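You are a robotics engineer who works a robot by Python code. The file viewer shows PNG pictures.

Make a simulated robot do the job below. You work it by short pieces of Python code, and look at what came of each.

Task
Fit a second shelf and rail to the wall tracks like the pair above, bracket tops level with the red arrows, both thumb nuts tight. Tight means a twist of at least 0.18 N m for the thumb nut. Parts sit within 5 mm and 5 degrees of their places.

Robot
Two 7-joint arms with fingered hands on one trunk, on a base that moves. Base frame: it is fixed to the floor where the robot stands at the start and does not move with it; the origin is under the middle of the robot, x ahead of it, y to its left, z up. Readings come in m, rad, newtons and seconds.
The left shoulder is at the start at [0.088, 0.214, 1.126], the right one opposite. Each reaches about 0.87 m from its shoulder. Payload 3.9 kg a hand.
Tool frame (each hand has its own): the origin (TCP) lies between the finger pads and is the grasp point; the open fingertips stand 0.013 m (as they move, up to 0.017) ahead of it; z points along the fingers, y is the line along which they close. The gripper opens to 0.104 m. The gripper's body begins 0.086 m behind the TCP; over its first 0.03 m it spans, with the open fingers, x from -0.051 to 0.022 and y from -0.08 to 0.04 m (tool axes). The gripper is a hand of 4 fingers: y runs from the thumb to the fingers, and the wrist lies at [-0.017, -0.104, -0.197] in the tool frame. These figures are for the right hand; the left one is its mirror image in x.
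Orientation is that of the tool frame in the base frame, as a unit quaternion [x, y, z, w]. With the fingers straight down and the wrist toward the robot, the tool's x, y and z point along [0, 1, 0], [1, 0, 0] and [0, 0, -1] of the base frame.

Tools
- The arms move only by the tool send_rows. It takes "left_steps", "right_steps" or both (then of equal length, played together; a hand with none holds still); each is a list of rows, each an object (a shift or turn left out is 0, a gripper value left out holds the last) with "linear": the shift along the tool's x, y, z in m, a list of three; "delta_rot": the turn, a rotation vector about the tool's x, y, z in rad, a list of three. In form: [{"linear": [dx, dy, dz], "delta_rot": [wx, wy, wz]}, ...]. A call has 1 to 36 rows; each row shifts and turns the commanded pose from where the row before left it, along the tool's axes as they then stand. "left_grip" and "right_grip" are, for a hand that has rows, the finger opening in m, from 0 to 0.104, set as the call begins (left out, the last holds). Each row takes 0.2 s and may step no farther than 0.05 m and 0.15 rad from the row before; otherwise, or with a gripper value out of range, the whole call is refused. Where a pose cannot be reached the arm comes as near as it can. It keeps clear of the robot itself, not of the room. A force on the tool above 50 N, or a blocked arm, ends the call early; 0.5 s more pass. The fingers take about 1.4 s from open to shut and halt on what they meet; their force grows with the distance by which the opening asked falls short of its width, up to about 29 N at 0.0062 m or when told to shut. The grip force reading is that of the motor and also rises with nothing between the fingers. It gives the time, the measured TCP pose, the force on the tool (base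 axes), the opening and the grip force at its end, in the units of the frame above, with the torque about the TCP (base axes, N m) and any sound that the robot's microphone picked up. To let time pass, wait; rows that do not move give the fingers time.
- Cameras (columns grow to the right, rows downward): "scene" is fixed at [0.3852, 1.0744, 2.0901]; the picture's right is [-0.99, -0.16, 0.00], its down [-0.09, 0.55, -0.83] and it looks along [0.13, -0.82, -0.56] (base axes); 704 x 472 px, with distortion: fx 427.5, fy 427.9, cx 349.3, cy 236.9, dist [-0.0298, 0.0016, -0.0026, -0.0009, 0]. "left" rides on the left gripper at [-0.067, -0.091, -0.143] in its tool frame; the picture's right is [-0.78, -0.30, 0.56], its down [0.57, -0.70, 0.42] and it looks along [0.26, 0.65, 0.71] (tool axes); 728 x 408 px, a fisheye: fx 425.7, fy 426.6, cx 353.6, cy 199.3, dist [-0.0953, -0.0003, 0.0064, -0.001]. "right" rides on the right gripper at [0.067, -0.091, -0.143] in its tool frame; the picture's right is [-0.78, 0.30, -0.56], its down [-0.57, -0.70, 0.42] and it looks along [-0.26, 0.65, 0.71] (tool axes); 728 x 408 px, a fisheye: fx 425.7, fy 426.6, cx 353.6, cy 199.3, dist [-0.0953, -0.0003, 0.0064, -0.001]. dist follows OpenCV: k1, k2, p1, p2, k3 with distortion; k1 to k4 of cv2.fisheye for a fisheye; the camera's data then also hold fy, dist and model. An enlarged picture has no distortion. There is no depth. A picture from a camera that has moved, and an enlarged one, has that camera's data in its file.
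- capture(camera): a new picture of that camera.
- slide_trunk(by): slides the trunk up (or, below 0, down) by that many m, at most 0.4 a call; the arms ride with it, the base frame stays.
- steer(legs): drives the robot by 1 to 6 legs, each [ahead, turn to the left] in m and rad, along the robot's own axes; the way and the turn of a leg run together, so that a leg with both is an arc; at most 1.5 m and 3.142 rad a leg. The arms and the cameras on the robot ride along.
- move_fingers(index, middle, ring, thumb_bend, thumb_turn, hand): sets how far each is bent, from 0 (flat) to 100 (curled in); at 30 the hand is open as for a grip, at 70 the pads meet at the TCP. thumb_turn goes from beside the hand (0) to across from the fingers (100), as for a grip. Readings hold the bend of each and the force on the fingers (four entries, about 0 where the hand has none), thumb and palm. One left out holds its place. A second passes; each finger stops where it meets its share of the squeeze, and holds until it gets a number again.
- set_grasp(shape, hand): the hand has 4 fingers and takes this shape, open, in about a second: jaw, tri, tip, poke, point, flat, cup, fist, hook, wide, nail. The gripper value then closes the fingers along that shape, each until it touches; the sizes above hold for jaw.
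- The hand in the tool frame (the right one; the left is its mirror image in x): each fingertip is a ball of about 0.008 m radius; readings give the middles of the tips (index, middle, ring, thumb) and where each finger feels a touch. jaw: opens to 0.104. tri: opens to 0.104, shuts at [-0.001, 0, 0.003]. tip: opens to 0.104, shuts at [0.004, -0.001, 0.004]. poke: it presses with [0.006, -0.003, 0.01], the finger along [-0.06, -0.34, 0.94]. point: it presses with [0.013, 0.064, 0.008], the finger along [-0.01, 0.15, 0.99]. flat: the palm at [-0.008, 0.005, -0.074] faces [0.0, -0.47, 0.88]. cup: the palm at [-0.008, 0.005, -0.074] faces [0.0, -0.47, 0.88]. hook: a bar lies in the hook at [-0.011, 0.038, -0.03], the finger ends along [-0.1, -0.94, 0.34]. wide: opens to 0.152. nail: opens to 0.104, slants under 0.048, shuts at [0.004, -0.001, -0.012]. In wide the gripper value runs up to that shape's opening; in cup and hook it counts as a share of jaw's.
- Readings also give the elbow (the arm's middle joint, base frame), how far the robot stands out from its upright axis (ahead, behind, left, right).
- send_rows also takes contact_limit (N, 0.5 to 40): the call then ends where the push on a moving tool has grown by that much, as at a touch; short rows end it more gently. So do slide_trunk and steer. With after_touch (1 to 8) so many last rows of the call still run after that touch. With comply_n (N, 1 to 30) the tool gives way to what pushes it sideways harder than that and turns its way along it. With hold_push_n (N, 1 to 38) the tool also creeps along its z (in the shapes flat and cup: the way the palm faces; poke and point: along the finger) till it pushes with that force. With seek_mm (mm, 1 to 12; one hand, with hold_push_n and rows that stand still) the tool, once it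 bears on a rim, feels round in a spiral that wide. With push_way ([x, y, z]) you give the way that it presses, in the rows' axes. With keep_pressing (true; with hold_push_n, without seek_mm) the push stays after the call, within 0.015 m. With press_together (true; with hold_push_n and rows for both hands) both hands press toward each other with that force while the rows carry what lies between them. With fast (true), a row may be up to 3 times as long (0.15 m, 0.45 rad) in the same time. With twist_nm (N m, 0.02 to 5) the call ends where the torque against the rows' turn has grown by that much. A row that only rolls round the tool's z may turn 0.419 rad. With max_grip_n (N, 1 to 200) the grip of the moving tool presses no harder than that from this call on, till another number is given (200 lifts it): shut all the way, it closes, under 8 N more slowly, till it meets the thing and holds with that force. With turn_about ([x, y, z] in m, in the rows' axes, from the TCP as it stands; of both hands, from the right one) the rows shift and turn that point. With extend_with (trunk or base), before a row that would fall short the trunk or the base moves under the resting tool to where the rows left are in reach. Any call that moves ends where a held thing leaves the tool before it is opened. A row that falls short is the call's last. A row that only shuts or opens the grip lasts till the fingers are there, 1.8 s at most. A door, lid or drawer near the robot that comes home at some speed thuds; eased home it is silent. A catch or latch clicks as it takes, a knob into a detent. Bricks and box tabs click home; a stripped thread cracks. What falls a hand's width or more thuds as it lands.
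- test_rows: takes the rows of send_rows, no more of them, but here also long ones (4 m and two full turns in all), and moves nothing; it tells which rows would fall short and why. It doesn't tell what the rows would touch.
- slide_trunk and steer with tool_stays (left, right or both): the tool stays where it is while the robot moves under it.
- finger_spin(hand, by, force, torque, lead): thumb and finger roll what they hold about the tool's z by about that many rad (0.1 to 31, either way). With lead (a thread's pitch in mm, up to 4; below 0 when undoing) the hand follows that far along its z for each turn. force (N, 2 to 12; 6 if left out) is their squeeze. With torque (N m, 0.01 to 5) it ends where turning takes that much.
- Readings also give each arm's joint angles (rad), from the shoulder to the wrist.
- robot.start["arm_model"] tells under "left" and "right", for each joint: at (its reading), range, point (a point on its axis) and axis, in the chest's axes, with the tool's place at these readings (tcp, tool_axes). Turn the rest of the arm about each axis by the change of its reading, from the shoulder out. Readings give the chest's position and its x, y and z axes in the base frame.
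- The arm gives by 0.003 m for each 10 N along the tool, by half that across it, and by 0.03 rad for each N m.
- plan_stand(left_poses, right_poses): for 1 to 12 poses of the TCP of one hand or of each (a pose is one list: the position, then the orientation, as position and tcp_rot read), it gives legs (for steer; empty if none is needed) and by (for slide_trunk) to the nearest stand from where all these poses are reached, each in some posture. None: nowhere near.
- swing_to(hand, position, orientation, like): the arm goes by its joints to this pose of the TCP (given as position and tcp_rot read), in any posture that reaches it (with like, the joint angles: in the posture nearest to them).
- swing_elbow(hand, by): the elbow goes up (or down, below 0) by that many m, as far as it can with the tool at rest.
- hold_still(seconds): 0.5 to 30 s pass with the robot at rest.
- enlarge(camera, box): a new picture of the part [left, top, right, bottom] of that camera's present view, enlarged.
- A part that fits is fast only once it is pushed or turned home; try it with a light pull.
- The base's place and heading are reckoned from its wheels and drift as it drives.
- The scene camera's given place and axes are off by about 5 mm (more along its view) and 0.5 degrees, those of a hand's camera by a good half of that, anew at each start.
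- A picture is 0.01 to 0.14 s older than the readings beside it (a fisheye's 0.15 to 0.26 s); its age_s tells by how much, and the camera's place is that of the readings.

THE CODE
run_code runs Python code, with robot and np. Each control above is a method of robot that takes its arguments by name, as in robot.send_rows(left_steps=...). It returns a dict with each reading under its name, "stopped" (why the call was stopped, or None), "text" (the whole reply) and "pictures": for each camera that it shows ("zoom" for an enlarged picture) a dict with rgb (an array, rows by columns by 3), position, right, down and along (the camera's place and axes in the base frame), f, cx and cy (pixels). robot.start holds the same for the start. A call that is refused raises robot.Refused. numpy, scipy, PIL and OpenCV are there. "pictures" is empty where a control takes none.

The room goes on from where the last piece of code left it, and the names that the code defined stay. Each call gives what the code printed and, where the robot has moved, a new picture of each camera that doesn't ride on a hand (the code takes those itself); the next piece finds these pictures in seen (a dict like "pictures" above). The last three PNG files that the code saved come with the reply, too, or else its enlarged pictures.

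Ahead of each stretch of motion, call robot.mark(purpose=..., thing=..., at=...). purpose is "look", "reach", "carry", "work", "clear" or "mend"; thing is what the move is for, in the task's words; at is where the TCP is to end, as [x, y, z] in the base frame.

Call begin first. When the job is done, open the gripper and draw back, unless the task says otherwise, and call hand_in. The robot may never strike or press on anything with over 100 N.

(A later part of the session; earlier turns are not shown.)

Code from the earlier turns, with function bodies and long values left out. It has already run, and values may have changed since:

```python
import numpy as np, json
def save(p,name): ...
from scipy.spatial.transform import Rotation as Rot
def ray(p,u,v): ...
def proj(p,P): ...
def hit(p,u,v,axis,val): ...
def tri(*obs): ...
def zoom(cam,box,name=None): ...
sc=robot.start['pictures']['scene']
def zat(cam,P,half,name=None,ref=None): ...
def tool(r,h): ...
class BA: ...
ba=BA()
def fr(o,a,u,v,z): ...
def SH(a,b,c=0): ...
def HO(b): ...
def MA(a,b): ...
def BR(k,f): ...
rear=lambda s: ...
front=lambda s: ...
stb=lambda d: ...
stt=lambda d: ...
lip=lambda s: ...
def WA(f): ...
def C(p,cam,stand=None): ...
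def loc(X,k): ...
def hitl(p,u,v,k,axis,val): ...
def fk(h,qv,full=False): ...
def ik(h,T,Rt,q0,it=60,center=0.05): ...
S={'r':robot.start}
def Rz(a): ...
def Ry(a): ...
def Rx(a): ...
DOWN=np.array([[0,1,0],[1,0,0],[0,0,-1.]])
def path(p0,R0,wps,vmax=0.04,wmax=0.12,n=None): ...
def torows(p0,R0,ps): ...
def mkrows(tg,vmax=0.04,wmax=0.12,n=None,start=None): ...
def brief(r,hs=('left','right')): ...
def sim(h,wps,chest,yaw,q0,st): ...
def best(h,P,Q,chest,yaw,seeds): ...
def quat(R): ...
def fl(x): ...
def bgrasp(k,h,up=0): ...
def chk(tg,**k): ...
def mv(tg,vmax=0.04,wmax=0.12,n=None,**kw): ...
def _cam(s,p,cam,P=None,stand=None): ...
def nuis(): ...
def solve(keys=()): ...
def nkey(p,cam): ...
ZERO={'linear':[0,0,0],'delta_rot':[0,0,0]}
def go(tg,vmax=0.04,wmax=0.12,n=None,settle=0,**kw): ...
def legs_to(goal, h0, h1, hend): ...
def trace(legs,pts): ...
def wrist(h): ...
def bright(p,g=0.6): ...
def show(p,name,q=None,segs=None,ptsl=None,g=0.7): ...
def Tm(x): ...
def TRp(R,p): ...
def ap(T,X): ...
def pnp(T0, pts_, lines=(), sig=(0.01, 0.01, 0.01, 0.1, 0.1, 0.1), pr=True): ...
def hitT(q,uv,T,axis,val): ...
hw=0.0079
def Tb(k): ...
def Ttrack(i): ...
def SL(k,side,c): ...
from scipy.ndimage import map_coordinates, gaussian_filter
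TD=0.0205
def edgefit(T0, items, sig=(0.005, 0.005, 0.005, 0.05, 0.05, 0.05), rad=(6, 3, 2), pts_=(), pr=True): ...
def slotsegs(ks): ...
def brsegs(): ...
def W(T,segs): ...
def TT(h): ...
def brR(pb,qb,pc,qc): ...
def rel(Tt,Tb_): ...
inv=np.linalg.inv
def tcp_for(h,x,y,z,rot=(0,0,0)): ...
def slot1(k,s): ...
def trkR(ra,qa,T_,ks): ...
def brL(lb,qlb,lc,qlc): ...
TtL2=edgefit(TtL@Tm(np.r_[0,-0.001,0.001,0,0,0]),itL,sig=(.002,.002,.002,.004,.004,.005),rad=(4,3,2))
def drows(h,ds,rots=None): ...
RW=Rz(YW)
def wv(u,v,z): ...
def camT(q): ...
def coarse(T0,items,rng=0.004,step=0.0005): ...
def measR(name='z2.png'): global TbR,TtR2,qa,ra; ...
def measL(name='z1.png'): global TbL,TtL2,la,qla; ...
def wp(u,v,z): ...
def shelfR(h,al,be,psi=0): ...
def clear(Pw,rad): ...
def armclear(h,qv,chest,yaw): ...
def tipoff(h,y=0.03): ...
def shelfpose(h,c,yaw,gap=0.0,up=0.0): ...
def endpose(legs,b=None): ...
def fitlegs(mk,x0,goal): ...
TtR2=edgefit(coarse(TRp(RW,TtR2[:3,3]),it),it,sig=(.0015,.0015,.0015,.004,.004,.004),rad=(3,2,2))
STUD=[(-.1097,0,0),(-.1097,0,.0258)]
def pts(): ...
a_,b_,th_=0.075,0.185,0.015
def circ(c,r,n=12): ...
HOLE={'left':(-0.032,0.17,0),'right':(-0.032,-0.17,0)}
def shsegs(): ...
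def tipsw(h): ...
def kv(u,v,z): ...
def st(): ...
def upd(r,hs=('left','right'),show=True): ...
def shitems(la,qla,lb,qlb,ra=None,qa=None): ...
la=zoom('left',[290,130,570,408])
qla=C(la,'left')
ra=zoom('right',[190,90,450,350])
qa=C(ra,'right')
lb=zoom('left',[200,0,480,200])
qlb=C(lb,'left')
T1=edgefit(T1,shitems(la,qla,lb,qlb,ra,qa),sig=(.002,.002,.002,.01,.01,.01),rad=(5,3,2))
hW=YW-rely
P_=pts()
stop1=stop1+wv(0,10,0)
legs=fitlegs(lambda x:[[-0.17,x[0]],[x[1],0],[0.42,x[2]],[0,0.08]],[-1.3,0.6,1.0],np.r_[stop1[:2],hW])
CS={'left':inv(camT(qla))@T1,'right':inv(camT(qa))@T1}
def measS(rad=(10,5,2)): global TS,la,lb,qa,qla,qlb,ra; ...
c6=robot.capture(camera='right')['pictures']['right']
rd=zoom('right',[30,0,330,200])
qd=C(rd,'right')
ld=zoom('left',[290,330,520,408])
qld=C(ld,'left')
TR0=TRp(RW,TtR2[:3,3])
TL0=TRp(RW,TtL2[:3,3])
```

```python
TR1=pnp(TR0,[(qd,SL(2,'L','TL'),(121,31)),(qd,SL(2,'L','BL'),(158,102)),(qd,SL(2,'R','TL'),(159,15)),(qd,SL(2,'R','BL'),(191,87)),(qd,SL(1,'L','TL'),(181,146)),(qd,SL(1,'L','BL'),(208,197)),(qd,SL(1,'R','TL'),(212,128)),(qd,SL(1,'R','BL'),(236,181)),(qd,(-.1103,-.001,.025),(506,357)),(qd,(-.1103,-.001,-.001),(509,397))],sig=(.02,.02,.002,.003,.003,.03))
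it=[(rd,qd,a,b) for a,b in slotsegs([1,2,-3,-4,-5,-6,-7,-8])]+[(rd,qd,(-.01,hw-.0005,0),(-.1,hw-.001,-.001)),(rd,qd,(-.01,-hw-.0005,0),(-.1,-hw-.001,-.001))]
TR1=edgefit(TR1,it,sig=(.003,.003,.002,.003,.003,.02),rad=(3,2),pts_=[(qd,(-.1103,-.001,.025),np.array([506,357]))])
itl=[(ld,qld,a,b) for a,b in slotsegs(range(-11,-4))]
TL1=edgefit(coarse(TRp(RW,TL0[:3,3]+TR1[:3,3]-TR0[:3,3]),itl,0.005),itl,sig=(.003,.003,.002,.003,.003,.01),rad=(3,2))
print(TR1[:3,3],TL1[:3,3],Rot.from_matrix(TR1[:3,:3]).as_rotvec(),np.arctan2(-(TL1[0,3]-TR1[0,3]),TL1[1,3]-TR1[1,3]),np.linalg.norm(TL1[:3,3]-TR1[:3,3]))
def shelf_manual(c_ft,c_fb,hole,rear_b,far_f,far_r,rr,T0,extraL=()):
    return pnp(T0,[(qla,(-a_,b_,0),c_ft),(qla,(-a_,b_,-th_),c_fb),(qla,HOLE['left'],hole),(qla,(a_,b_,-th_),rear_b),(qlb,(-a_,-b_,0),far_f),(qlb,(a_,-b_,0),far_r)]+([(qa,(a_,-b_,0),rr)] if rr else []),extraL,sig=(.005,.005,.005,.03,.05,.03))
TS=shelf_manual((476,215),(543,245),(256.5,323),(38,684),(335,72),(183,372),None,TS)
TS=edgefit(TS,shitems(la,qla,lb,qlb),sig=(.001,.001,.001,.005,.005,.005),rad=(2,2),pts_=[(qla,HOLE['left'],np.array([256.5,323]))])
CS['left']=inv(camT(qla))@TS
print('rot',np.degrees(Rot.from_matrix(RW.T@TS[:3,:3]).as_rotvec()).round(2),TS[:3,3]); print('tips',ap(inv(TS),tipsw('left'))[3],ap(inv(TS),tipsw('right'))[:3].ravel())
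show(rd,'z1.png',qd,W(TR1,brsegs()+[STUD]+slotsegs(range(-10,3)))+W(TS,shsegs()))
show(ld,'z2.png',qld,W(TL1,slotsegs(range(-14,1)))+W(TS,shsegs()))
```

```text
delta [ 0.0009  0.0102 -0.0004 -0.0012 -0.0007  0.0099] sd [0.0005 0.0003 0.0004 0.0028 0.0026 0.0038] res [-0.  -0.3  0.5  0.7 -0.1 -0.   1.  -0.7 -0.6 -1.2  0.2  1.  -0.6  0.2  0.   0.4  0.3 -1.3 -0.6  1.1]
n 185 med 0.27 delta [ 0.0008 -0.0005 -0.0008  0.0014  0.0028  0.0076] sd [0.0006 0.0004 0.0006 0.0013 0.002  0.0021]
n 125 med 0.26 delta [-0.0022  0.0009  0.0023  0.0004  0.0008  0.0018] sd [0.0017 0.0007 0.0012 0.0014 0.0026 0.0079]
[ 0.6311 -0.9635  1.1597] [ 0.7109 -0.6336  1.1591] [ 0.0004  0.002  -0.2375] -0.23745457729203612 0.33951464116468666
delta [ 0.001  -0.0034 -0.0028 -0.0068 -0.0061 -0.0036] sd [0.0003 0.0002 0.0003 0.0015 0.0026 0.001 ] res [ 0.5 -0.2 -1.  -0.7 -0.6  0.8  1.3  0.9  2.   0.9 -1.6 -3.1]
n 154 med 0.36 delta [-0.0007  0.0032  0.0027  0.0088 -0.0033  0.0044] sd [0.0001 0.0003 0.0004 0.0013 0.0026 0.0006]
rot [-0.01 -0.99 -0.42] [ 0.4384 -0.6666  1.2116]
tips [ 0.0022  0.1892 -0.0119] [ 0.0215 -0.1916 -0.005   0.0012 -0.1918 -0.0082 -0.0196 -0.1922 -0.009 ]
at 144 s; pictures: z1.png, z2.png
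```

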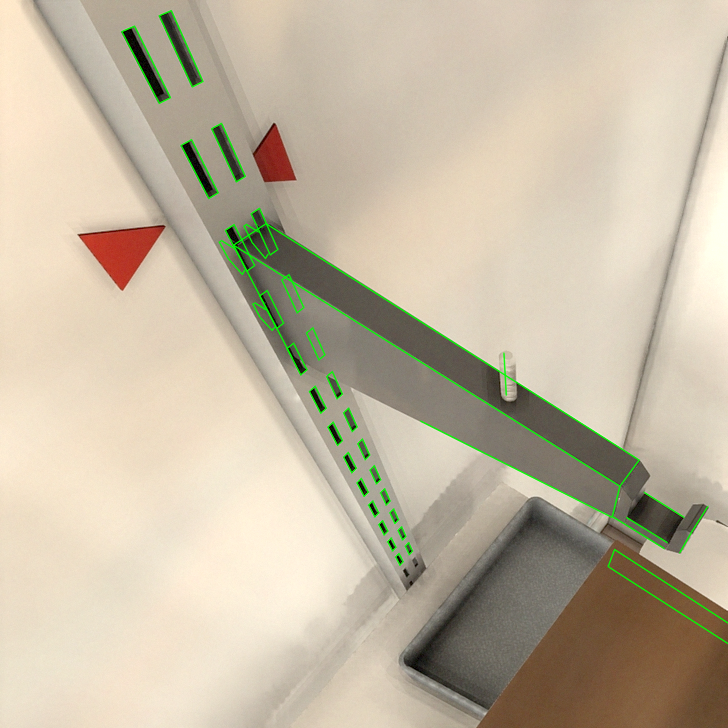

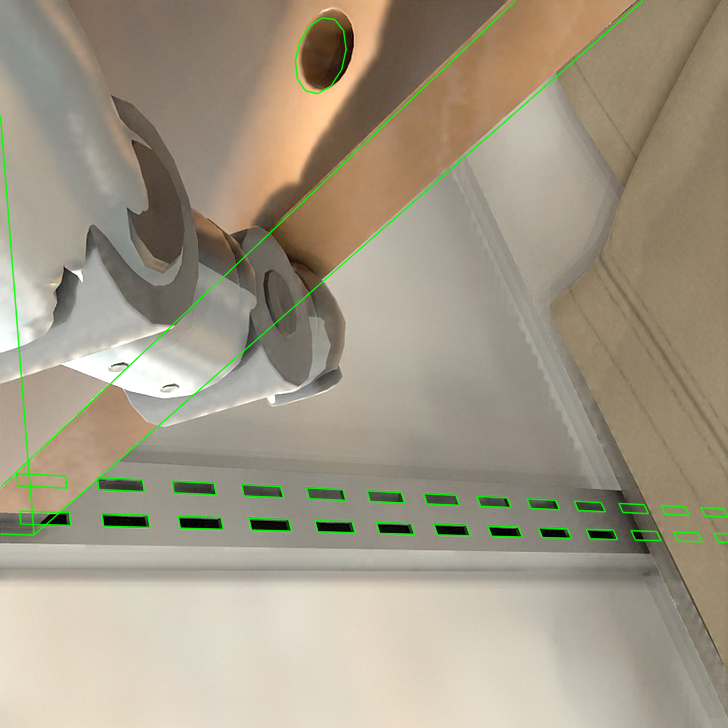

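```python
YW=-0.2375; RW=Rz(YW); ba.p['W']=np.r_[TL1[:2,3]+RW[:2,0]*TD,1.1595,YW]
ra=zoom('right',[190,90,450,350]); qa=C(ra,'right'); show(ra,'z2.png',g=0.8)
TS=shelf_manual((476,215),(543,245),(256.5,323),(38,684),(335,72),(183,372),None,TS)
print('rot',np.degrees(Rot.from_matrix(RW.T@TS[:3,:3]).as_rotvec()).round(2),loc(TS[:3,3],'W')); print('tips',ap(inv(TS),tipsw('left'))[3],ap(inv(TS),tipsw('right'))[:3].ravel())
show(ra,'z2.png',qa,W(TS,shsegs()),g=0.8)
r=S['r']; Rc_=np.array(r['chest axes']).T; Rc_=Rz(r['robot x, y, heading'][2])
for h in ('right','left'):
    T,R,P6,A6=fk(h,r[h+'_joint angles'],True); print(h,loc(Rc_@P6[5]+r['chest position'],'W'),RW.T@Rc_@A6[5],RW.T@Rc_@A6[4])
qs=C(sc,'scene'); z=zat('scene',wrist('right')+[0.05,0,0.02],50,None,ref=qs); show(z,'z1.png',C(z,'scene'),None,[wrist('right'),wrist('right')+[0,0,0.05],wrist('right')+[0,0,0.08]])
```

```text
delta [ 0.0006 -0.0032 -0.0026 -0.0088  0.0032 -0.0044] sd [0.0003 0.0002 0.0003 0.0015 0.0026 0.001 ] res [ 0.5 -0.2 -1.  -0.7 -0.6  0.8  1.3  0.9  2.   0.9 -1.6 -3. ]
rot [-0.52 -0.8  -1.67] [-0.277  -0.0994  0.0495]
tips [ 0.0008  0.1925 -0.0076] [ 0.0217 -0.1883 -0.004   0.0014 -0.1885 -0.0073 -0.0194 -0.1891 -0.0081]
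right [-0.3219 -0.2093  0.2705] [ 0.5972 -0.7031  0.3861] [ 0.7867  0.6071 -0.1115]
left [-0.3209  0.1891  0.2218] [-0.9733 -0.141  -0.1813] [-0.1387  0.99   -0.0252]
at 144 s; pictures: z2.png, z1.png
```

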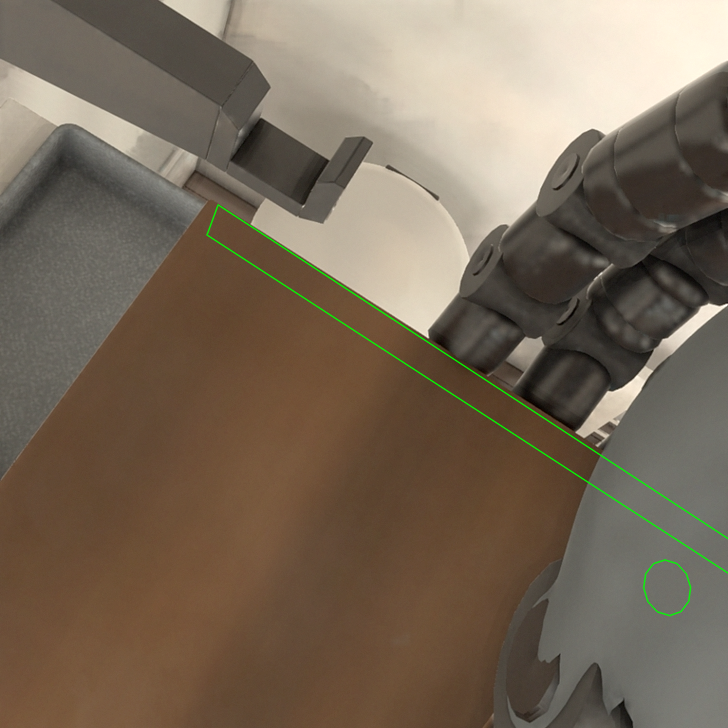

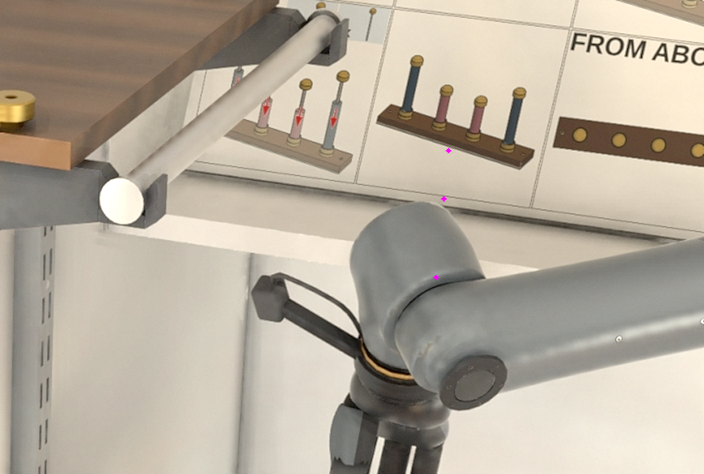

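```python
CS={'left':inv(camT(qla))@TS}
robot.mark(purpose='carry',thing='shelf',at=fl(tool(S['r'],'right')[0]+wv(166,-64,6)))
r=upd(robot.slide_trunk(by=0.006),show=False)
r=upd(robot.steer(legs=[[0.178,0.0]]))
r=upd(robot.hold_still(seconds=0.5),show=False); RK=RW; st()
c6=robot.capture(camera='right')['pictures']['right']; show(c6,'r.png')
c7=robot.capture(camera='left')['pictures']['left']; show(c7,'l.png')
la=zoom('left',[290,130,570,408]); qla=C(la,'left'); TS=camT(qla)@CS['left']
TLb=TRp(RW,TL1[:3,3]); TRb=TRp(RW,TR1[:3,3])
show(la,'z1.png',qla,W(TS,shsegs())+W(TLb,brsegs()+[STUD]+slotsegs(range(-10,0))),g=0.8)
print('shelf',loc(TS[:3,3],'W'),np.degrees(Rot.from_matrix(RW.T@TS[:3,:3]).as_rotvec()))
```

```text
t 152.5 stopped None base [0.1244, -0.4308, -0.603] chest [0.1239, -0.4308, 1.3969]
left [0.6255, -0.6248, 1.2136] [0.973, -0.134, 0.16, 0.101] F [4.5, 16.1, -3.7] T [0.08, 0.02, 0.09] open 0.109 gf 7.4 ff [0.1, 0.0, 0.0, 0.1, 16.1, 0.0] q [0.632, 1.386, -0.661, 2.351, 1.279, -0.749, -0.225] el [0.5544, -0.1354, 1.3701]
right [0.5587, -0.9328, 1.2241] [0.982, -0.115, 0.092, -0.114] F [-4.1, -14.9, -3.5] T [-0.16, 0.03, 0.18] open 0.0844 gf 7.6 ff [4.0, 6.3, 5.6, 0.0, 0.1, 0.0] q [1.471, 1.014, -1.368, 1.751, 1.276, -1.6, 2.295] el [0.176, -0.9314, 1.4458]
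left F [ 0.3 16.4 -2.6] ff [0.0, 0.1, 0.0, 0.0, 16.0, 0.1] bend [11.0, 12.0, 12.0, 39.0, 100.0] tip [0.0041, -0.039, 0.0039] touch [None, None, None, [0.0045, -0.0322, 0.0045]]
right F [ -0.3 -16.3  -2.8] ff [3.9, 6.3, 5.8, 0.1, 0.0, 0.0] bend [52.0, 52.0, 53.0, 17.0, 100.0] tip [[0.0099, 0.0295, 0.0047], [-0.0107, 0.0296, 0.0051], [-0.0326, 0.029, 0.003]] touch [[0.0096, 0.0255, 0.0064], [-0.011, 0.0247, 0.007], [-0.0322, 0.024, 0.0037], None]
span 0.380264990556514
shelf [-0.1041 -0.1654  0.0552] [-0.4821 -0.8433 -1.4905]
at 153 s; pictures: scene, r.png, l.png, z1.png
```

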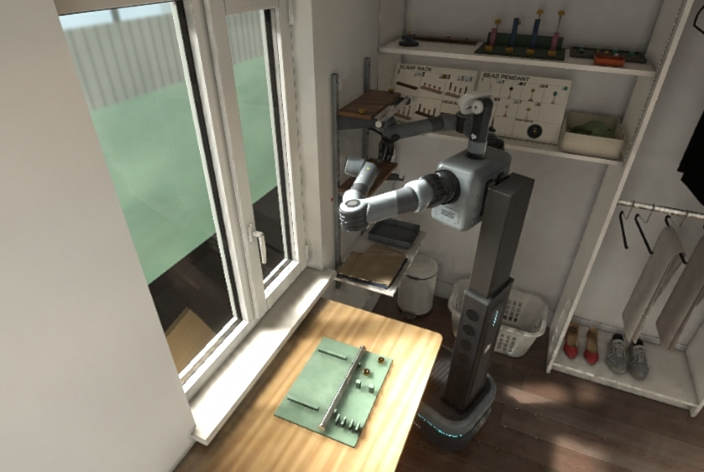

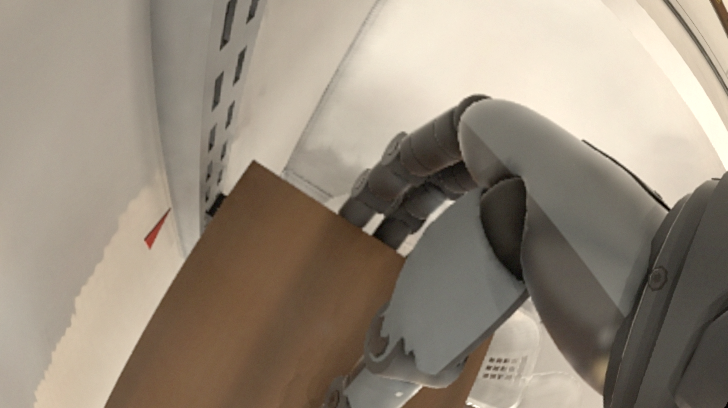

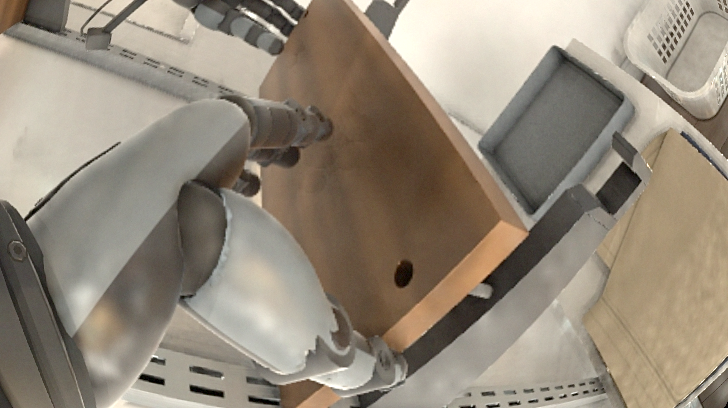

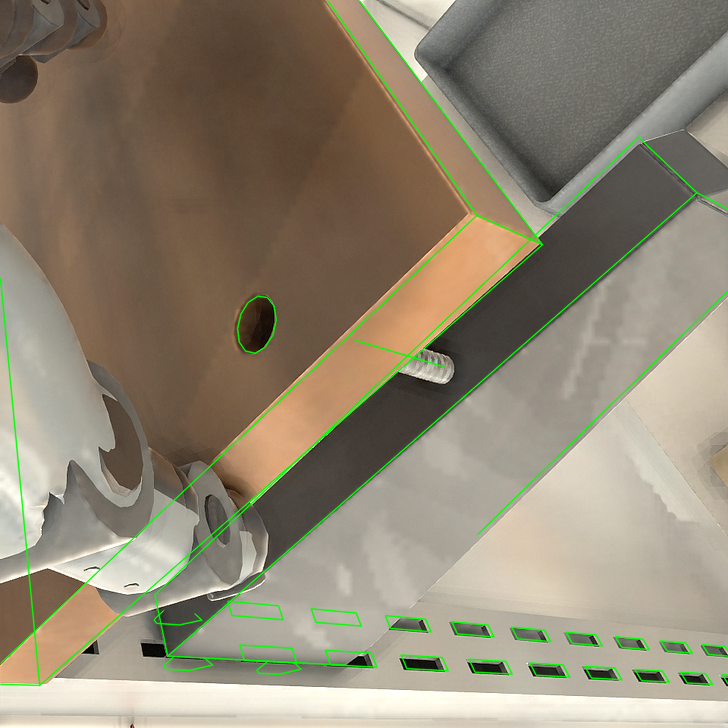

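```python
def meas_left(T_br,names=('z1.png',None)):
    global la,qla,lb,qlb,le,qle
    la=zoom('left',[290,130,570,408]); qla=C(la,'left'); lb=zoom('left',[200,0,480,200]); qlb=C(lb,'left'); le=zoom('left',[470,110,680,320]); qle=C(le,'left')
    it=[(la,qla,(-.06,hw,0),(-.16,hw,0)),(la,qla,(-.07,hw,-.0488),(-.16,hw,-.0313)),(le,qle,(-.13,hw,0),(-.1677,hw,0)),(le,qle,(-.152,-hw,0),(-.1677,-hw,0)),(le,qle,(-.1677,hw,0),(-.1677,-hw,0)),(le,qle,(-.1677,hw,0),(-.1681,hw,-.0286)),(le,qle,(-.174,hw,-.0286),(-.1958,hw,-.0287)),(le,qle,(-.2028,hw,-.0018),(-.2028,hw,-.0241)),(le,qle,(-.2028,hw,-.0018),(-.2028,-hw,-.0018))]
    it+=[(la,qla,a,b) for a,b in slotsegs(range(-9,-3))]
    T=edgefit(coarse(T_br,it,0.003),it,sig=(.002,.002,.002,.01,.01,.01),rad=(4,2,2)); return T
TLb=meas_left(TLb)
rd=zoom('right',[130,20,400,290]); qd=C(rd,'right'); ra=zoom('right',[190,90,450,350]); qa=C(ra,'right')
it=[(rd,qd,a,b) for a,b in slotsegs([1,2,3,4])]
TRb=edgefit(coarse(TRb,it,0.004),it,sig=(.002,.002,.002,.004,.004,.004),rad=(3,2))
print(loc(TLb[:3,3],'W'),loc(TRb[:3,3],'W'))
lf=zoom('left',[380,230,520,330]); qlf=C(lf,'left')
show(lf,'z1.png',qlf,W(TS,shsegs())+W(TLb,brsegs()+[STUD]),g=0.8)
show(rd,'z2.png',qd,W(TS,shsegs())+W(TRb,[((0,hw,0),(0,-hw,0))]+slotsegs(range(0,6))),g=0.8)
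show(lb,'z3.png',qlb,W(TS,shsegs())+W(TRb,brsegs()),g=0.8)
```

```text
n 199 med 0.43 delta [-0.0003 -0.0008  0.0013  0.0011 -0.0013 -0.0083] sd [0.     0.0002 0.0002 0.0008 0.0006 0.0012]
n 108 med 0.3 delta [ 0.0003 -0.0011 -0.0011 -0.0026  0.001  -0.0026] sd [0.0001 0.0003 0.0009 0.0031 0.0016 0.0034]
[-0.0198 -0.0003 -0.0001] [-0.0202 -0.3401  0.0017]
at 153 s; pictures: z1.png, z2.png, z3.png
```

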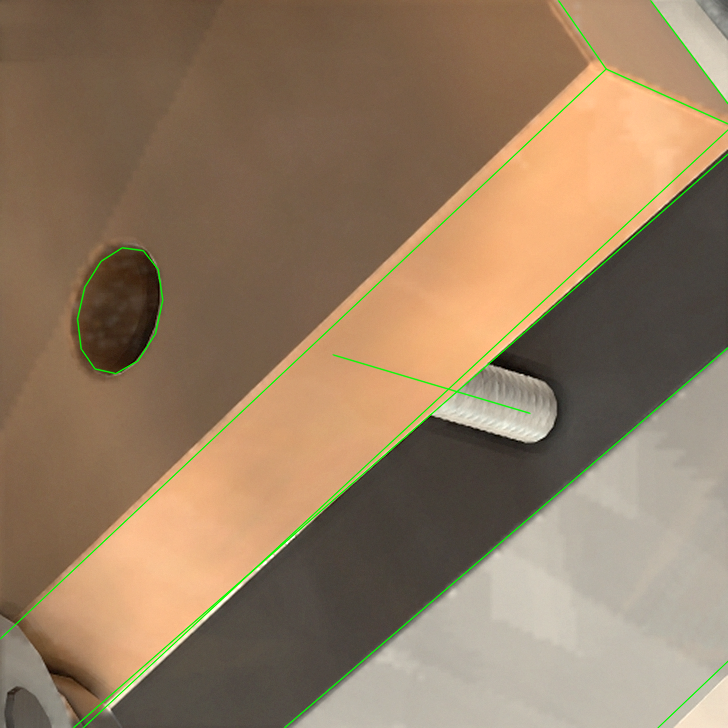

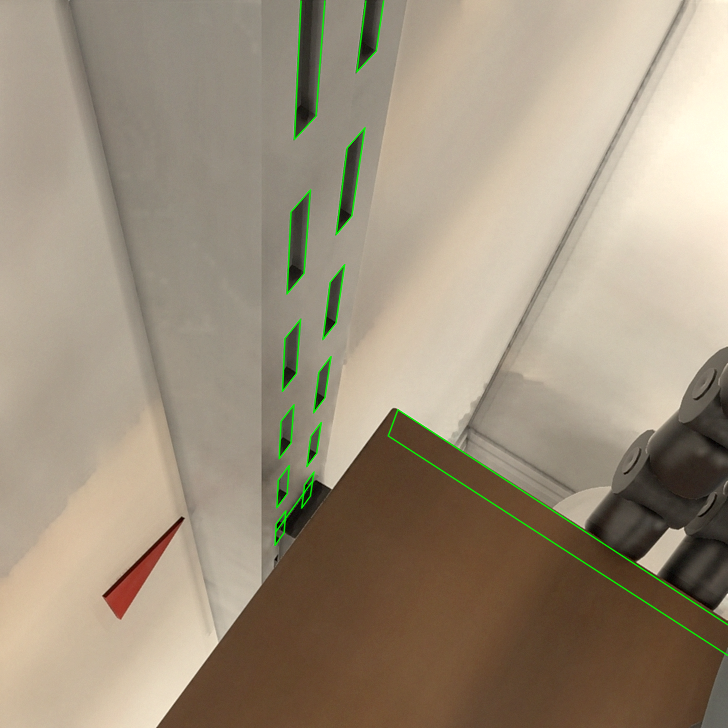

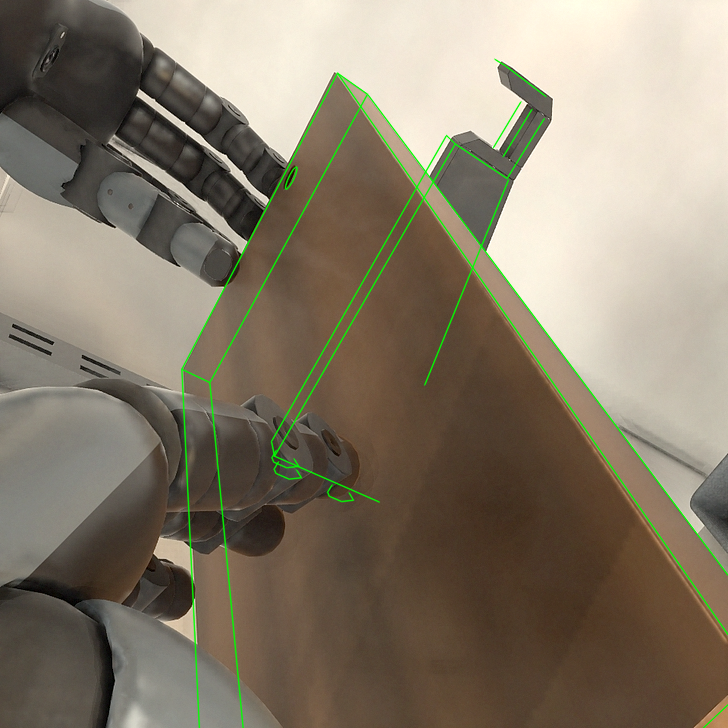

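```python
def rigid(dT,n,settle=2,**kw):
    rows={}
    for h in ('left','right'):
        p,R=tool(S['r'],h); P=ap(dT,p)[0]; Q=dT[:3,:3]@R
        rows[h+'_steps']=torows(p,R,path(p,R,[(P,Q)],n=n))+[ZERO]*settle
    return upd(robot.send_rows(**rows,**kw),show=False)
def shelf_target(z):
    sl=ap(TLb,(-.1097,0.0002,0.02))[0]; sr=ap(TRp(RW,TRb[:3,3]),(-.1103,-.001,0.02))[0]
    d=sl-sr; yw=np.arctan2(-d[0],d[1]); c=(sl+sr)/2+Rz(yw)@np.array([0.032,0,0]); c[2]=1.1595+z
    return TRp(Rz(yw),c),sl,sr
Tt_,sl,sr=shelf_target(0.0445)
print(np.linalg.norm(sl-sr),RW.T@(Tt_[:3,3]-TS[:3,3]))
robot.mark(purpose='carry',thing='shelf',at=fl(ap(Tt_@inv(TS),tool(S['r'],'right')[0])[0]))
r=rigid(Tt_@inv(TS),5); st()
def check():
    global TLb,TRb,TS,rd,qd,lf,qlf
    TLb=meas_left(TLb); TS=camT(qla)@CS['left']
    rd=zoom('right',[130,20,400,290]); qd=C(rd,'right')
    it=[(rd,qd,a,b) for a,b in slotsegs([1,2,3,4])]
    TRb=edgefit(coarse(TRp(RW,TRb[:3,3]),it,0.004),it,sig=(.002,.002,.002,.004,.004,.004),rad=(3,2))
    lf=zoom('left',[370,220,530,340]); qlf=C(lf,'left')
    show(lf,'z1.png',qlf,W(TS,shsegs())+W(TLb,brsegs()+[STUD]),g=0.8)
    show(rd,'z2.png',qd,W(TS,shsegs())+W(TRb,[((0,hw,0),(0,-hw,0))]+slotsegs(range(0,6))),g=0.8)
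    show(lb,'z3.png',qlb,W(TS,shsegs())+W(TRb,brsegs()),g=0.8)
    _,sl,sr=shelf_target(0)
    print('stud - hole mm L',(RW.T@(sl-ap(TS,(-.032,.17,-th_))[0])*1e3).round(1),'R',(RW.T@(sr-ap(TS,(-.032,-.17,-th_))[0])*1e3).round(1),'rot',np.degrees(Rot.from_matrix(RW.T@TS[:3,:3]).as_rotvec()).round(2))
check()
```

```text
0.34191051798827427 [ 0.0061 -0.0049 -0.0107]
left F [ 0.1 15.7 -3. ] ff [0.0, 0.1, 0.0, 0.0, 15.6, 0.1] bend [11.0, 12.0, 12.0, 39.0, 100.0] tip [0.0041, -0.039, 0.0039] touch [None, None, None, [0.0041, -0.033, 0.0056]]
right F [  0.2 -15.5  -2.5] ff [3.9, 6.3, 5.3, 0.1, 0.1, 0.0] bend [52.0, 52.0, 53.0, 17.0, 100.0] tip [[0.009, 0.0302, 0.0045], [-0.0107, 0.0296, 0.0051], [-0.0326, 0.029, 0.003]] touch [[0.0102, 0.0243, 0.0058], [-0.0107, 0.0253, 0.0064], [-0.0319, 0.0237, 0.0042], None]
span 0.37985301616926753
n 207 med 0.48 delta [ 0.0003 -0.0002  0.0004 -0.0003 -0.0005 -0.0015] sd [0.     0.0001 0.0002 0.0007 0.0005 0.001 ]
n 104 med 0.3 delta [-0.0001 -0.     -0.0001 -0.0018  0.0003 -0.0017] sd [0.0001 0.0004 0.0008 0.0035 0.0013 0.0028]
stud - hole mm L [ -0.3   0.8 -11.1] R [  0.5  -2.1 -10.2] rot [-0.11 -0.14 -0.11]
at 155 s; pictures: scene, z1.png, z2.png, z3.png
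```

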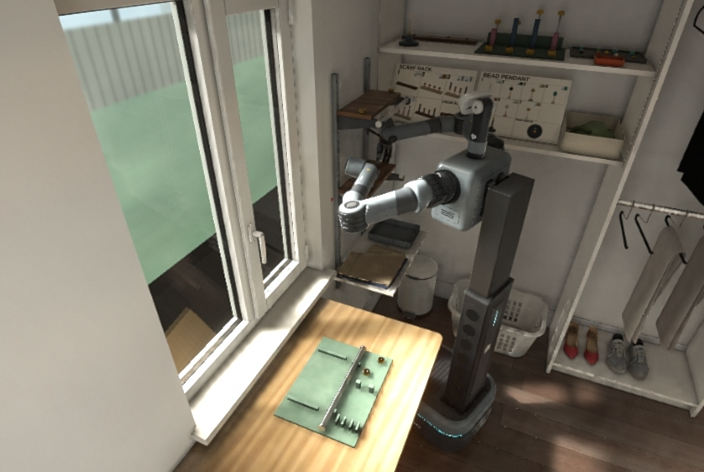

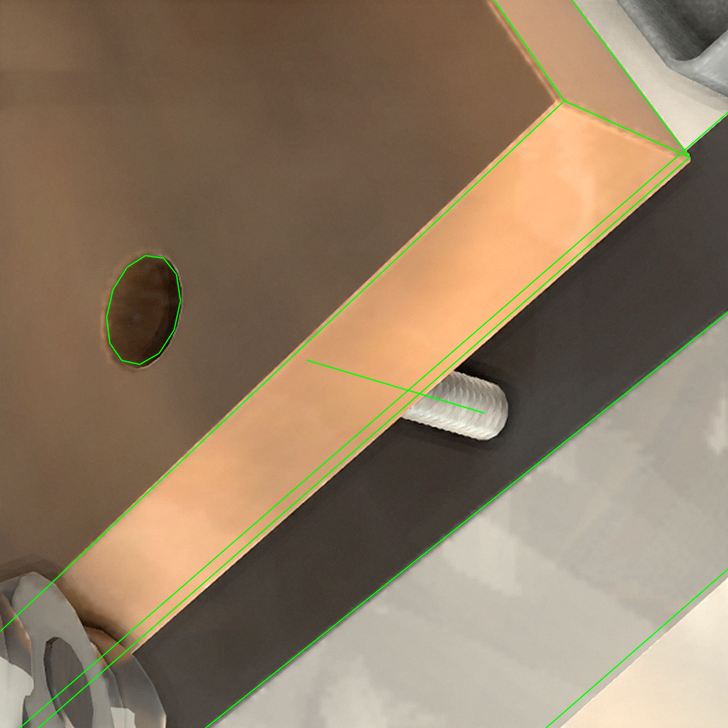

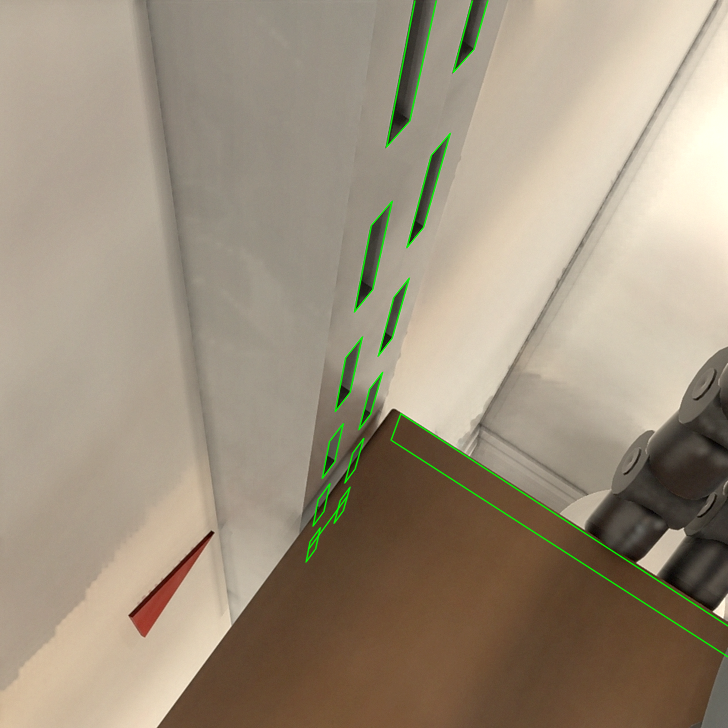

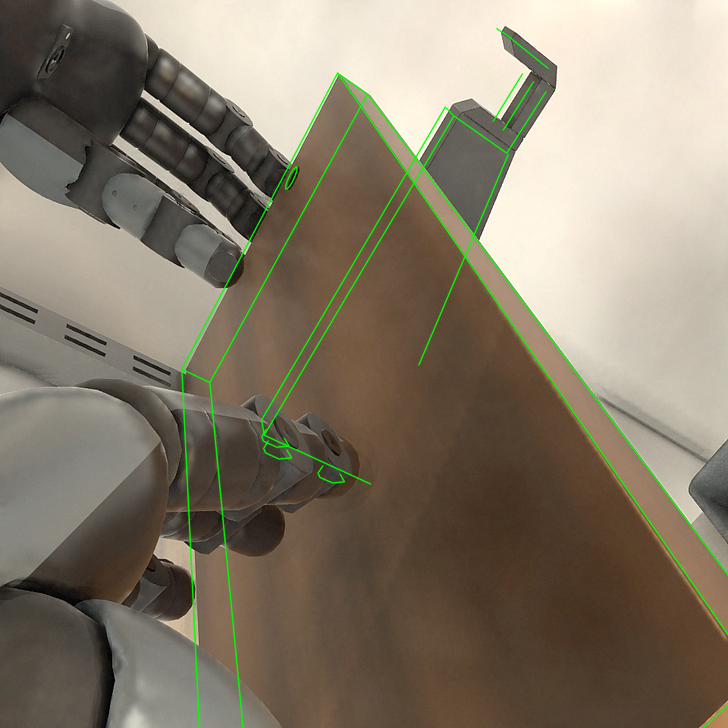

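```python
robot.mark(purpose='carry',thing='shelf',at=fl(tool(S['r'],'right')[0]+[0,0,-0.031]))
z0=S['r']['chest position'][2]
r=upd(robot.slide_trunk(by=-0.034,contact_limit=4.5)); print('down',z0-r['chest position'][2])
r=upd(robot.hold_still(seconds=0.5),show=False); st()
check()
```

```text
t 158.0 stopped the force on the tool changed by as much as was asked; the commanded pose is now the measured one base [0.1243, -0.4308, -0.603] chest [0.1223, -0.4315, 1.3619]
left [0.6297, -0.6247, 1.1731] [0.976, -0.118, 0.16, 0.09] F [2.8, 11.0, -0.1] T [0.08, -0.01, 0.04] open 0.1035 gf 5.6 ff [0.0, 0.0, 0.1, 0.1, 11.6, 0.0] q [0.646, 1.36, -0.693, 2.335, 1.222, -0.771, -0.175] el [0.5595, -0.1397, 1.3304]
right [0.5653, -0.9434, 1.1812] [0.984, -0.105, 0.087, -0.113] F [-2.6, -11.0, -1.9] T [-0.11, 0.0, 0.12] open 0.0816 gf 5.7 ff [2.5, 4.7, 4.1, 0.1, 0.0, 0.0] q [1.466, 0.988, -1.389, 1.686, 1.264, -1.567, 2.241] el [0.1821, -0.9311, 1.4107]
down 0.03499999999999992
left F [ 0.2 12.3 -0.3] ff [0.0, 0.0, 0.0, 0.0, 12.2, 0.0] bend [11.0, 12.0, 12.0, 39.0, 100.0] tip [0.0046, -0.0334, 0.0039] touch [None, None, None, [0.0045, -0.028, 0.0049]]
right F [ -0.1 -12.4  -1.8] ff [3.5, 5.6, 4.2, 0.1, 0.0, 0.0] bend [56.0, 56.0, 56.0, 16.0, 100.0] tip [[0.0087, 0.0255, 0.0051], [-0.011, 0.0256, 0.0052], [-0.032, 0.0232, 0.0016]] touch [[0.0095, 0.0196, 0.0064], [-0.0105, 0.0204, 0.0064], [-0.0319, 0.0198, 0.0048], None]
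span 0.3819894846204868
n 176 med 0.31 delta [-0.0003  0.0003  0.0001 -0.0013  0.0005  0.0016] sd [0.     0.0002 0.0001 0.0008 0.0004 0.001 ]
n 152 med 0.34 delta [ 0.     -0.0008  0.0002 -0.0055  0.0001 -0.0048] sd [0.0001 0.0002 0.0006 0.0032 0.0013 0.0028]
stud - hole mm L [-1.3 -2.2 21.7] R [-3.  -5.6 25.4] rot [ 0.45 -0.32  0.36]
at 158 s; pictures: scene, z1.png, z2.png, z3.png
```

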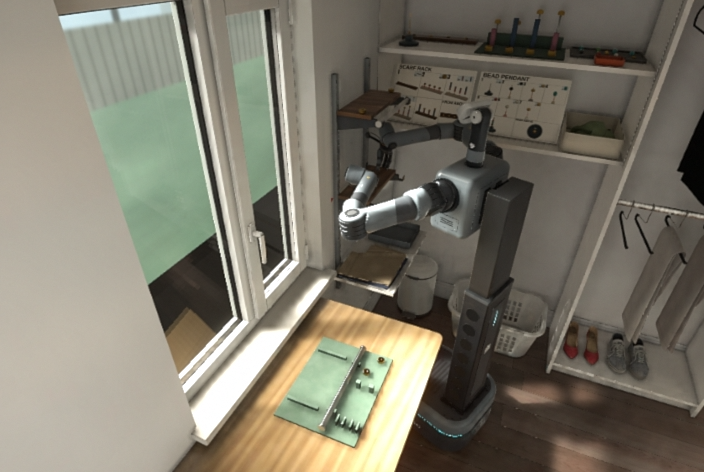

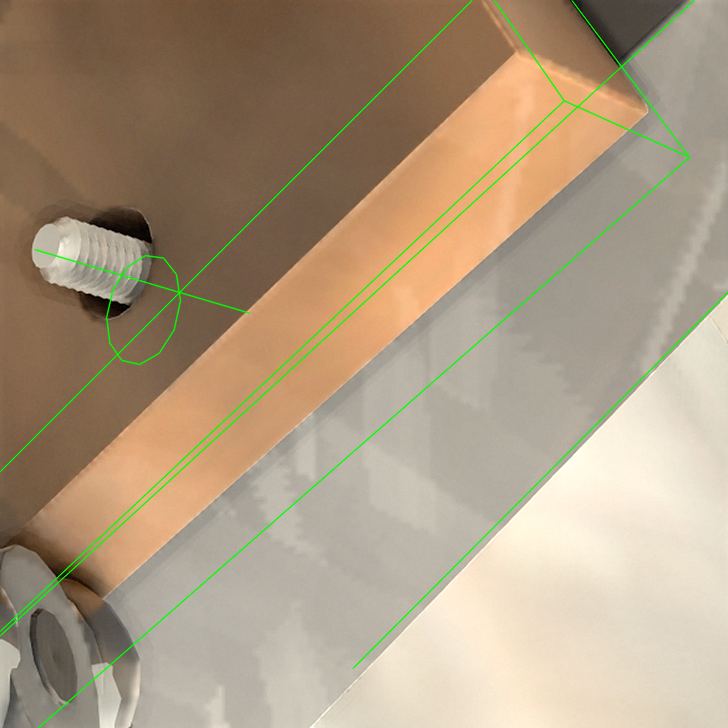

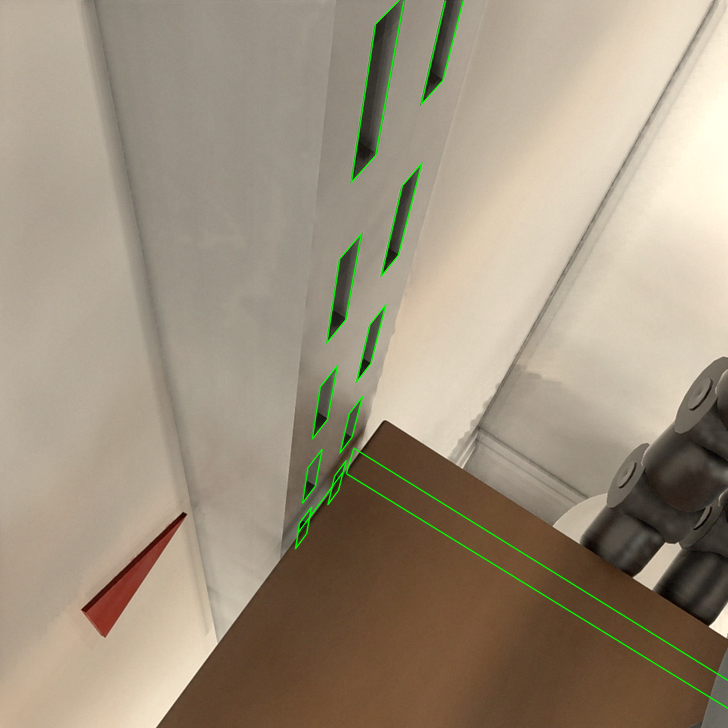

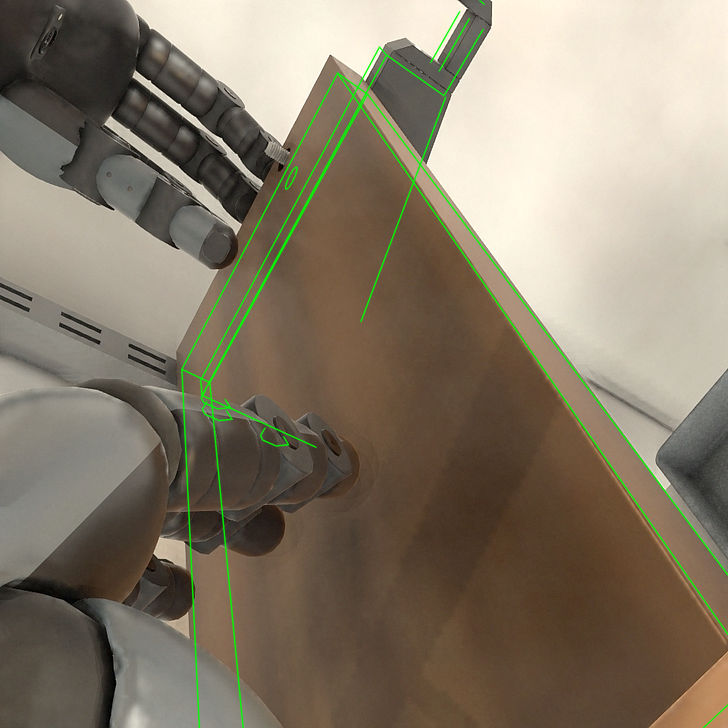

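```python
r=S['r']; hd=r['robot x, y, heading'][2]; chp=np.array(r['chest position']); print(loc(chp,'W'),hd-YW)
def Rd(yaw,tilt=0): return Rz(YW+yaw)@DOWN@Rx(-tilt)
print(Rd(0,0.6)[:,2])
sdL=[[.8,1.3,-.6,2.2,1.3,-1,-.2],[.3,.8,-.3,1.7,.8,-1,-.5],[1.5,.6,-1.2,1.5,1,-1.6,1.5]]
for cz in (1.36,1.28):
    c2=chp.copy(); c2[2]=cz; print('chest',cz)
    for nm,P,yaws,tl in (('nut1',wp(-.434,.511,-.36),(-.6,0,.6),0),('nut2',wp(-.404,.585,-.36),(-.6,0,.6),0),('studL',wp(-.13,0,.035),(-1.6,-1.2,-.8),0),('studR',wp(-.13,-.34,.035),(-1.6,-1.2,-.8),0),('rail',wp(-.355,.69,-.348),(0,),.5),('rail2',wp(-.206,-.16,-.01),(0,),.5)):
        for yw in yaws:
            b=best('left',P,Rd(yw,tl),c2,hd,sdL)
            print(nm,yw,None if not b else ('%.2f'%b[0],b[1].round(1),loc(b[2],'W').round(2)))
```

```text
[-0.6401  0.0575  0.2024] -0.3655
[ 0.5488 -0.1328 -0.8253]
chest 1.36
nut1 -0.6 ('0.38', array([ 0.2,  1.5, -2.2,  1.7,  1.6,  1.1, -0.3]), array([-0.38,  0.5 ,  0.16]))
nut1 0 None
nut1 0.6 ('0.02', array([-1.1,  0. ,  0.3,  1.8,  0. , -0.3,  0.6]), array([-0.75,  0.3 ,  0.05]))
nut2 -0.6 ('0.86', array([-0.3,  1.5, -1.6,  1.4,  1.3,  1. , -0. ]), array([-0.43,  0.52,  0.16]))
nut2 0 ('0.30', array([-0.8,  1.5, -0.8,  1.7,  1.7,  0.7, -0.1]), array([-0.49,  0.53,  0.18]))
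nut2 0.6 ('0.21', array([-0.9,  0.1,  0.5,  1.8,  0.5, -0.4,  0.1]), array([-0.71,  0.32,  0.01]))
studL -1.6 ('0.32', array([ 0.7,  1.2, -0.5,  2.2,  1.6, -1.2, -0.2]), array([-0.26,  0.41,  0.15]))
studL -1.2 ('0.18', array([ 0.7,  1.3, -0.6,  2.3,  1.3, -1.1,  0.3]), array([-0.27,  0.43,  0.16]))
studL -0.8 ('0.09', array([ 0.7,  1.3, -0.7,  2.4,  1. , -1.3,  0.8]), array([-0.27,  0.42,  0.16]))
studR -1.6 ('0.65', array([ 1.4,  0.2, -1. ,  1.2,  1.4, -1.1, -0.1]), array([-0.22,  0.1 ,  0.18]))
studR -1.2 ('0.71', array([ 1.5,  0.3, -1.2,  1.3,  1.2, -1.1,  0.5]), array([-0.21,  0.11,  0.19]))
studR -0.8 ('0.68', array([ 1.5,  0.3, -1.3,  1.4,  1. , -1.2,  1. ]), array([-0.22,  0.1 ,  0.2 ]))
rail 0 ('0.52', array([-0.2,  1. , -2. ,  0.7,  2.1,  1.5,  0.5]), array([-0.47,  0.48,  0.03]))
rail2 0 ('0.23', array([ 0.2, -0.2, -1. ,  1.8, -1. , -1.7,  1.1]), array([-0.45,  0.14, -0.07]))
chest 1.28
nut1 -0.6 ('0.52', array([-0.2,  1.8, -1.7,  2. ,  1.4,  1. , -0.3]), array([-0.41,  0.52,  0.17]))
nut1 0 None
nut1 0.6 None
nut2 -0.6 ('0.79', array([-0.4,  1.8, -1.6,  1.7,  1.3,  1. , -0. ]), array([-0.42,  0.52,  0.15]))
nut2 0 ('0.35', array([-0.7, -0.1,  1.1,  1.9,  1.1, -1.1, -1. ]), array([-0.68,  0.3 , -0.1 ]))
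nut2 0.6 ('0.24', array([-0.9, -0.2,  0.8,  2. ,  0.6, -0.8, -0.1]), array([-0.71,  0.27, -0.08]))
studL -1.6 ('0.37', array([ 0.9,  1.3, -0.5,  2.1,  1.8, -1.3, -0.2]), array([-0.25,  0.41,  0.11]))
studL -1.2 ('0.21', array([ 0.9,  1.4, -0.5,  2.3,  1.6, -1.2,  0.3]), array([-0.26,  0.42,  0.13]))
studL -0.8 ('0.11', array([ 1. ,  1.4, -0.7,  2.4,  1.3, -1.3,  0.8]), array([-0.26,  0.42,  0.14]))
studR -1.6 ('0.66', array([ 1.6,  0.3, -1. ,  1.1,  1.5, -1.2, -0.1]), array([-0.22,  0.09,  0.15]))
studR -1.2 ('0.73', array([ 1.6,  0.3, -1.1,  1.3,  1.3, -1.2,  0.5]), array([-0.22,  0.1 ,  0.16]))
studR -0.8 ('0.72', array([ 1.7,  0.3, -1.2,  1.3,  1.1, -1.3,  1. ]), array([-0.22,  0.09,  0.17]))
rail 0 ('0.50', array([-0.3,  1.4, -1.7,  1.3,  1.8,  1.5,  0.3]), array([-0.45,  0.52,  0.06]))
rail2 0 ('0.14', array([ 0.4, -0.3, -0.9,  1.9, -1. , -1.8,  0.9]), array([-0.42,  0.1 , -0.13]))
at 158 s; pictures: none, as the robot has not moved
```

```python
sdR=[[.8,.6,-.5,1.8,.8,-1.3,.5],[1.3,.6,-1,1.5,1,-1.6,1.5]]; sdL=[[.8,1.0,-.6,2.0,1.1,-1.2,.3],[1.3,.6,-1,1.5,1,-1.6,1.5]]
B=(-0.745,0.098)
for cz in (1.22,1.3):
    c2=wp(*B,0); c2[2]=cz; print('chest',cz)
    for nm,h,hd_,P,yaws,tl in (('nut1','right',.7,wp(-.434,.511,-.36),(.7,1.2),0),('nut2','left',.7,wp(-.404,.585,-.36),(-.2,.3),0),('studL','left',-.3,wp(-.13,0,.035),(-1.2,-.8,-.3),0),('studR','right',-.3,wp(-.13,-.34,.035),(-.7,-.3,.2),0),
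        ('rail','left',.5,wp(-.355,.70,-.348),(0,),.5),('rail2','left',-.4,wp(-.206,-.15,-.01),(0,),.5),('railR','right',.8,wp(-.355,.70,-.348),(0,),.5),('rail2R','right',-.1,wp(-.206,-.15,-.01),(0,),.5)):
        for yw in yaws:
            b=best(h,P,Rd(yw,tl),c2,YW+hd_,sdL if h=='left' else sdR)
            print(nm,yw,None if not b else ('%.2f'%b[0],b[1].round(1),loc(b[2],'W').round(2)))
```

```text
chest 1.22
nut1 0.7 ('0.57', array([ 0.7,  0.2, -1.3,  1.5,  0. , -1.4,  1.4]), array([-0.4 ,  0.1 , -0.16]))
nut1 1.2 ('0.73', array([ 0.7,  0.3, -1.3,  1.6,  0.2, -1.1,  1. ]), array([-0.36,  0.07, -0.15]))
nut2 -0.2 ('0.79', array([ 0.5,  0.9, -0.8,  1.7,  1.1, -0.8, -0.2]), array([-0.84,  0.56, -0.1 ]))
nut2 0.3 ('0.71', array([ 0.4,  0.8, -0.9,  1.8,  0.5, -0.9,  0.6]), array([-0.86,  0.54, -0.12]))
studL -1.2 ('0.71', array([ 1.4,  1. , -0.8,  1.7,  1.6, -1.3,  0.1]), array([-0.32,  0.38,  0.1 ]))
studL -0.8 ('0.65', array([ 1.4,  1.1, -1. ,  1.9,  1.4, -1.3,  0.6]), array([-0.33,  0.39,  0.12]))
studL -0.3 ('0.58', array([ 1.6,  1.1, -1.2,  1.9,  1.3, -1.4,  1.2]), array([-0.33,  0.37,  0.15]))
studR -0.7 ('0.53', array([ 1.5,  1. , -1.2,  1.5,  1.1, -1.5,  1.1]), array([-0.55, -0.36,  0.14]))
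studR -0.3 ('0.68', array([ 1.4,  1.1, -1. ,  1.5,  1.3, -1.3,  0.7]), array([-0.57, -0.38,  0.12]))
studR 0.2 ('0.69', array([ 1.4,  1. , -0.8,  1.3,  1.5, -1.3,  0.1]), array([-0.56, -0.37,  0.1 ]))
rail 0 ('1.17', array([ 0.3,  1.1, -0.9,  1.3,  0.2,  0.3,  0.9]), array([-0.83,  0.58, -0.08]))
rail2 0 ('0.07', array([ 1.5,  0.6, -1.4,  1.9,  0.5, -1.9,  1.9]), array([-0.29,  0.2 ,  0.09]))
railR 0 None
rail2R 0 ('0.07', array([ 0.4,  1.2, -0.3,  2.4,  0.4, -1.2,  1. ]), array([-0.61, -0.39, -0.04]))
chest 1.3
nut1 0.7 ('0.46', array([ 0.5,  0.1, -1.2,  1.2, -0.1, -1.2,  1.4]), array([-0.44,  0.09, -0.1 ]))
nut1 1.2 ('0.62', array([ 0.6,  0.2, -1.3,  1.4,  0.1, -0.9,  1. ]), array([-0.4 ,  0.07, -0.1 ]))
nut2 -0.2 ('1.02', array([ 0.5,  0.7, -0.9,  1.5,  1. , -0.7, -0.3]), array([-0.83,  0.53, -0.05]))
nut2 0.3 ('0.95', array([ 0.4,  0.7, -0.9,  1.6,  0.4, -0.7,  0.5]), array([-0.84,  0.51, -0.07]))
studL -1.2 ('0.70', array([ 1.2,  1. , -0.8,  1.8,  1.5, -1.2,  0.1]), array([-0.33,  0.39,  0.14]))
studL -0.8 ('0.58', array([ 1.2,  1.1, -1. ,  1.9,  1.2, -1.2,  0.7]), array([-0.33,  0.4 ,  0.15]))
studL -0.3 ('0.54', array([ 1.4,  1. , -1.1,  2. ,  1.1, -1.4,  1.3]), array([-0.32,  0.38,  0.18]))
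studR -0.7 ('0.61', array([ 1.4,  1. , -1.1,  1.5,  1. , -1.4,  1.2]), array([-0.56, -0.37,  0.17]))
studR -0.3 ('0.78', array([ 1.3,  1.1, -1. ,  1.6,  1.1, -1.2,  0.8]), array([-0.57, -0.39,  0.16]))
studR 0.2 ('0.82', array([ 1.2,  1. , -0.8,  1.4,  1.4, -1.2,  0.1]), array([-0.57, -0.38,  0.14]))
rail 0 ('1.11', array([ 0.5,  1. , -1.2,  1.1,  0.7,  0.4,  0.5]), array([-0.78,  0.58, -0.01]))
rail2 0 ('0.24', array([ 0.7, -0. , -0.8,  1.7, -0.6, -1.8,  1.1]), array([-0.43,  0.15, -0.07]))
railR 0 None
rail2R 0 ('0.13', array([ 0.2,  0.9, -0.4,  2.4,  0.2, -1.1,  0.9]), array([-0.64, -0.36, -0.03]))
at 158 s; pictures: none, as the robot has not moved
```

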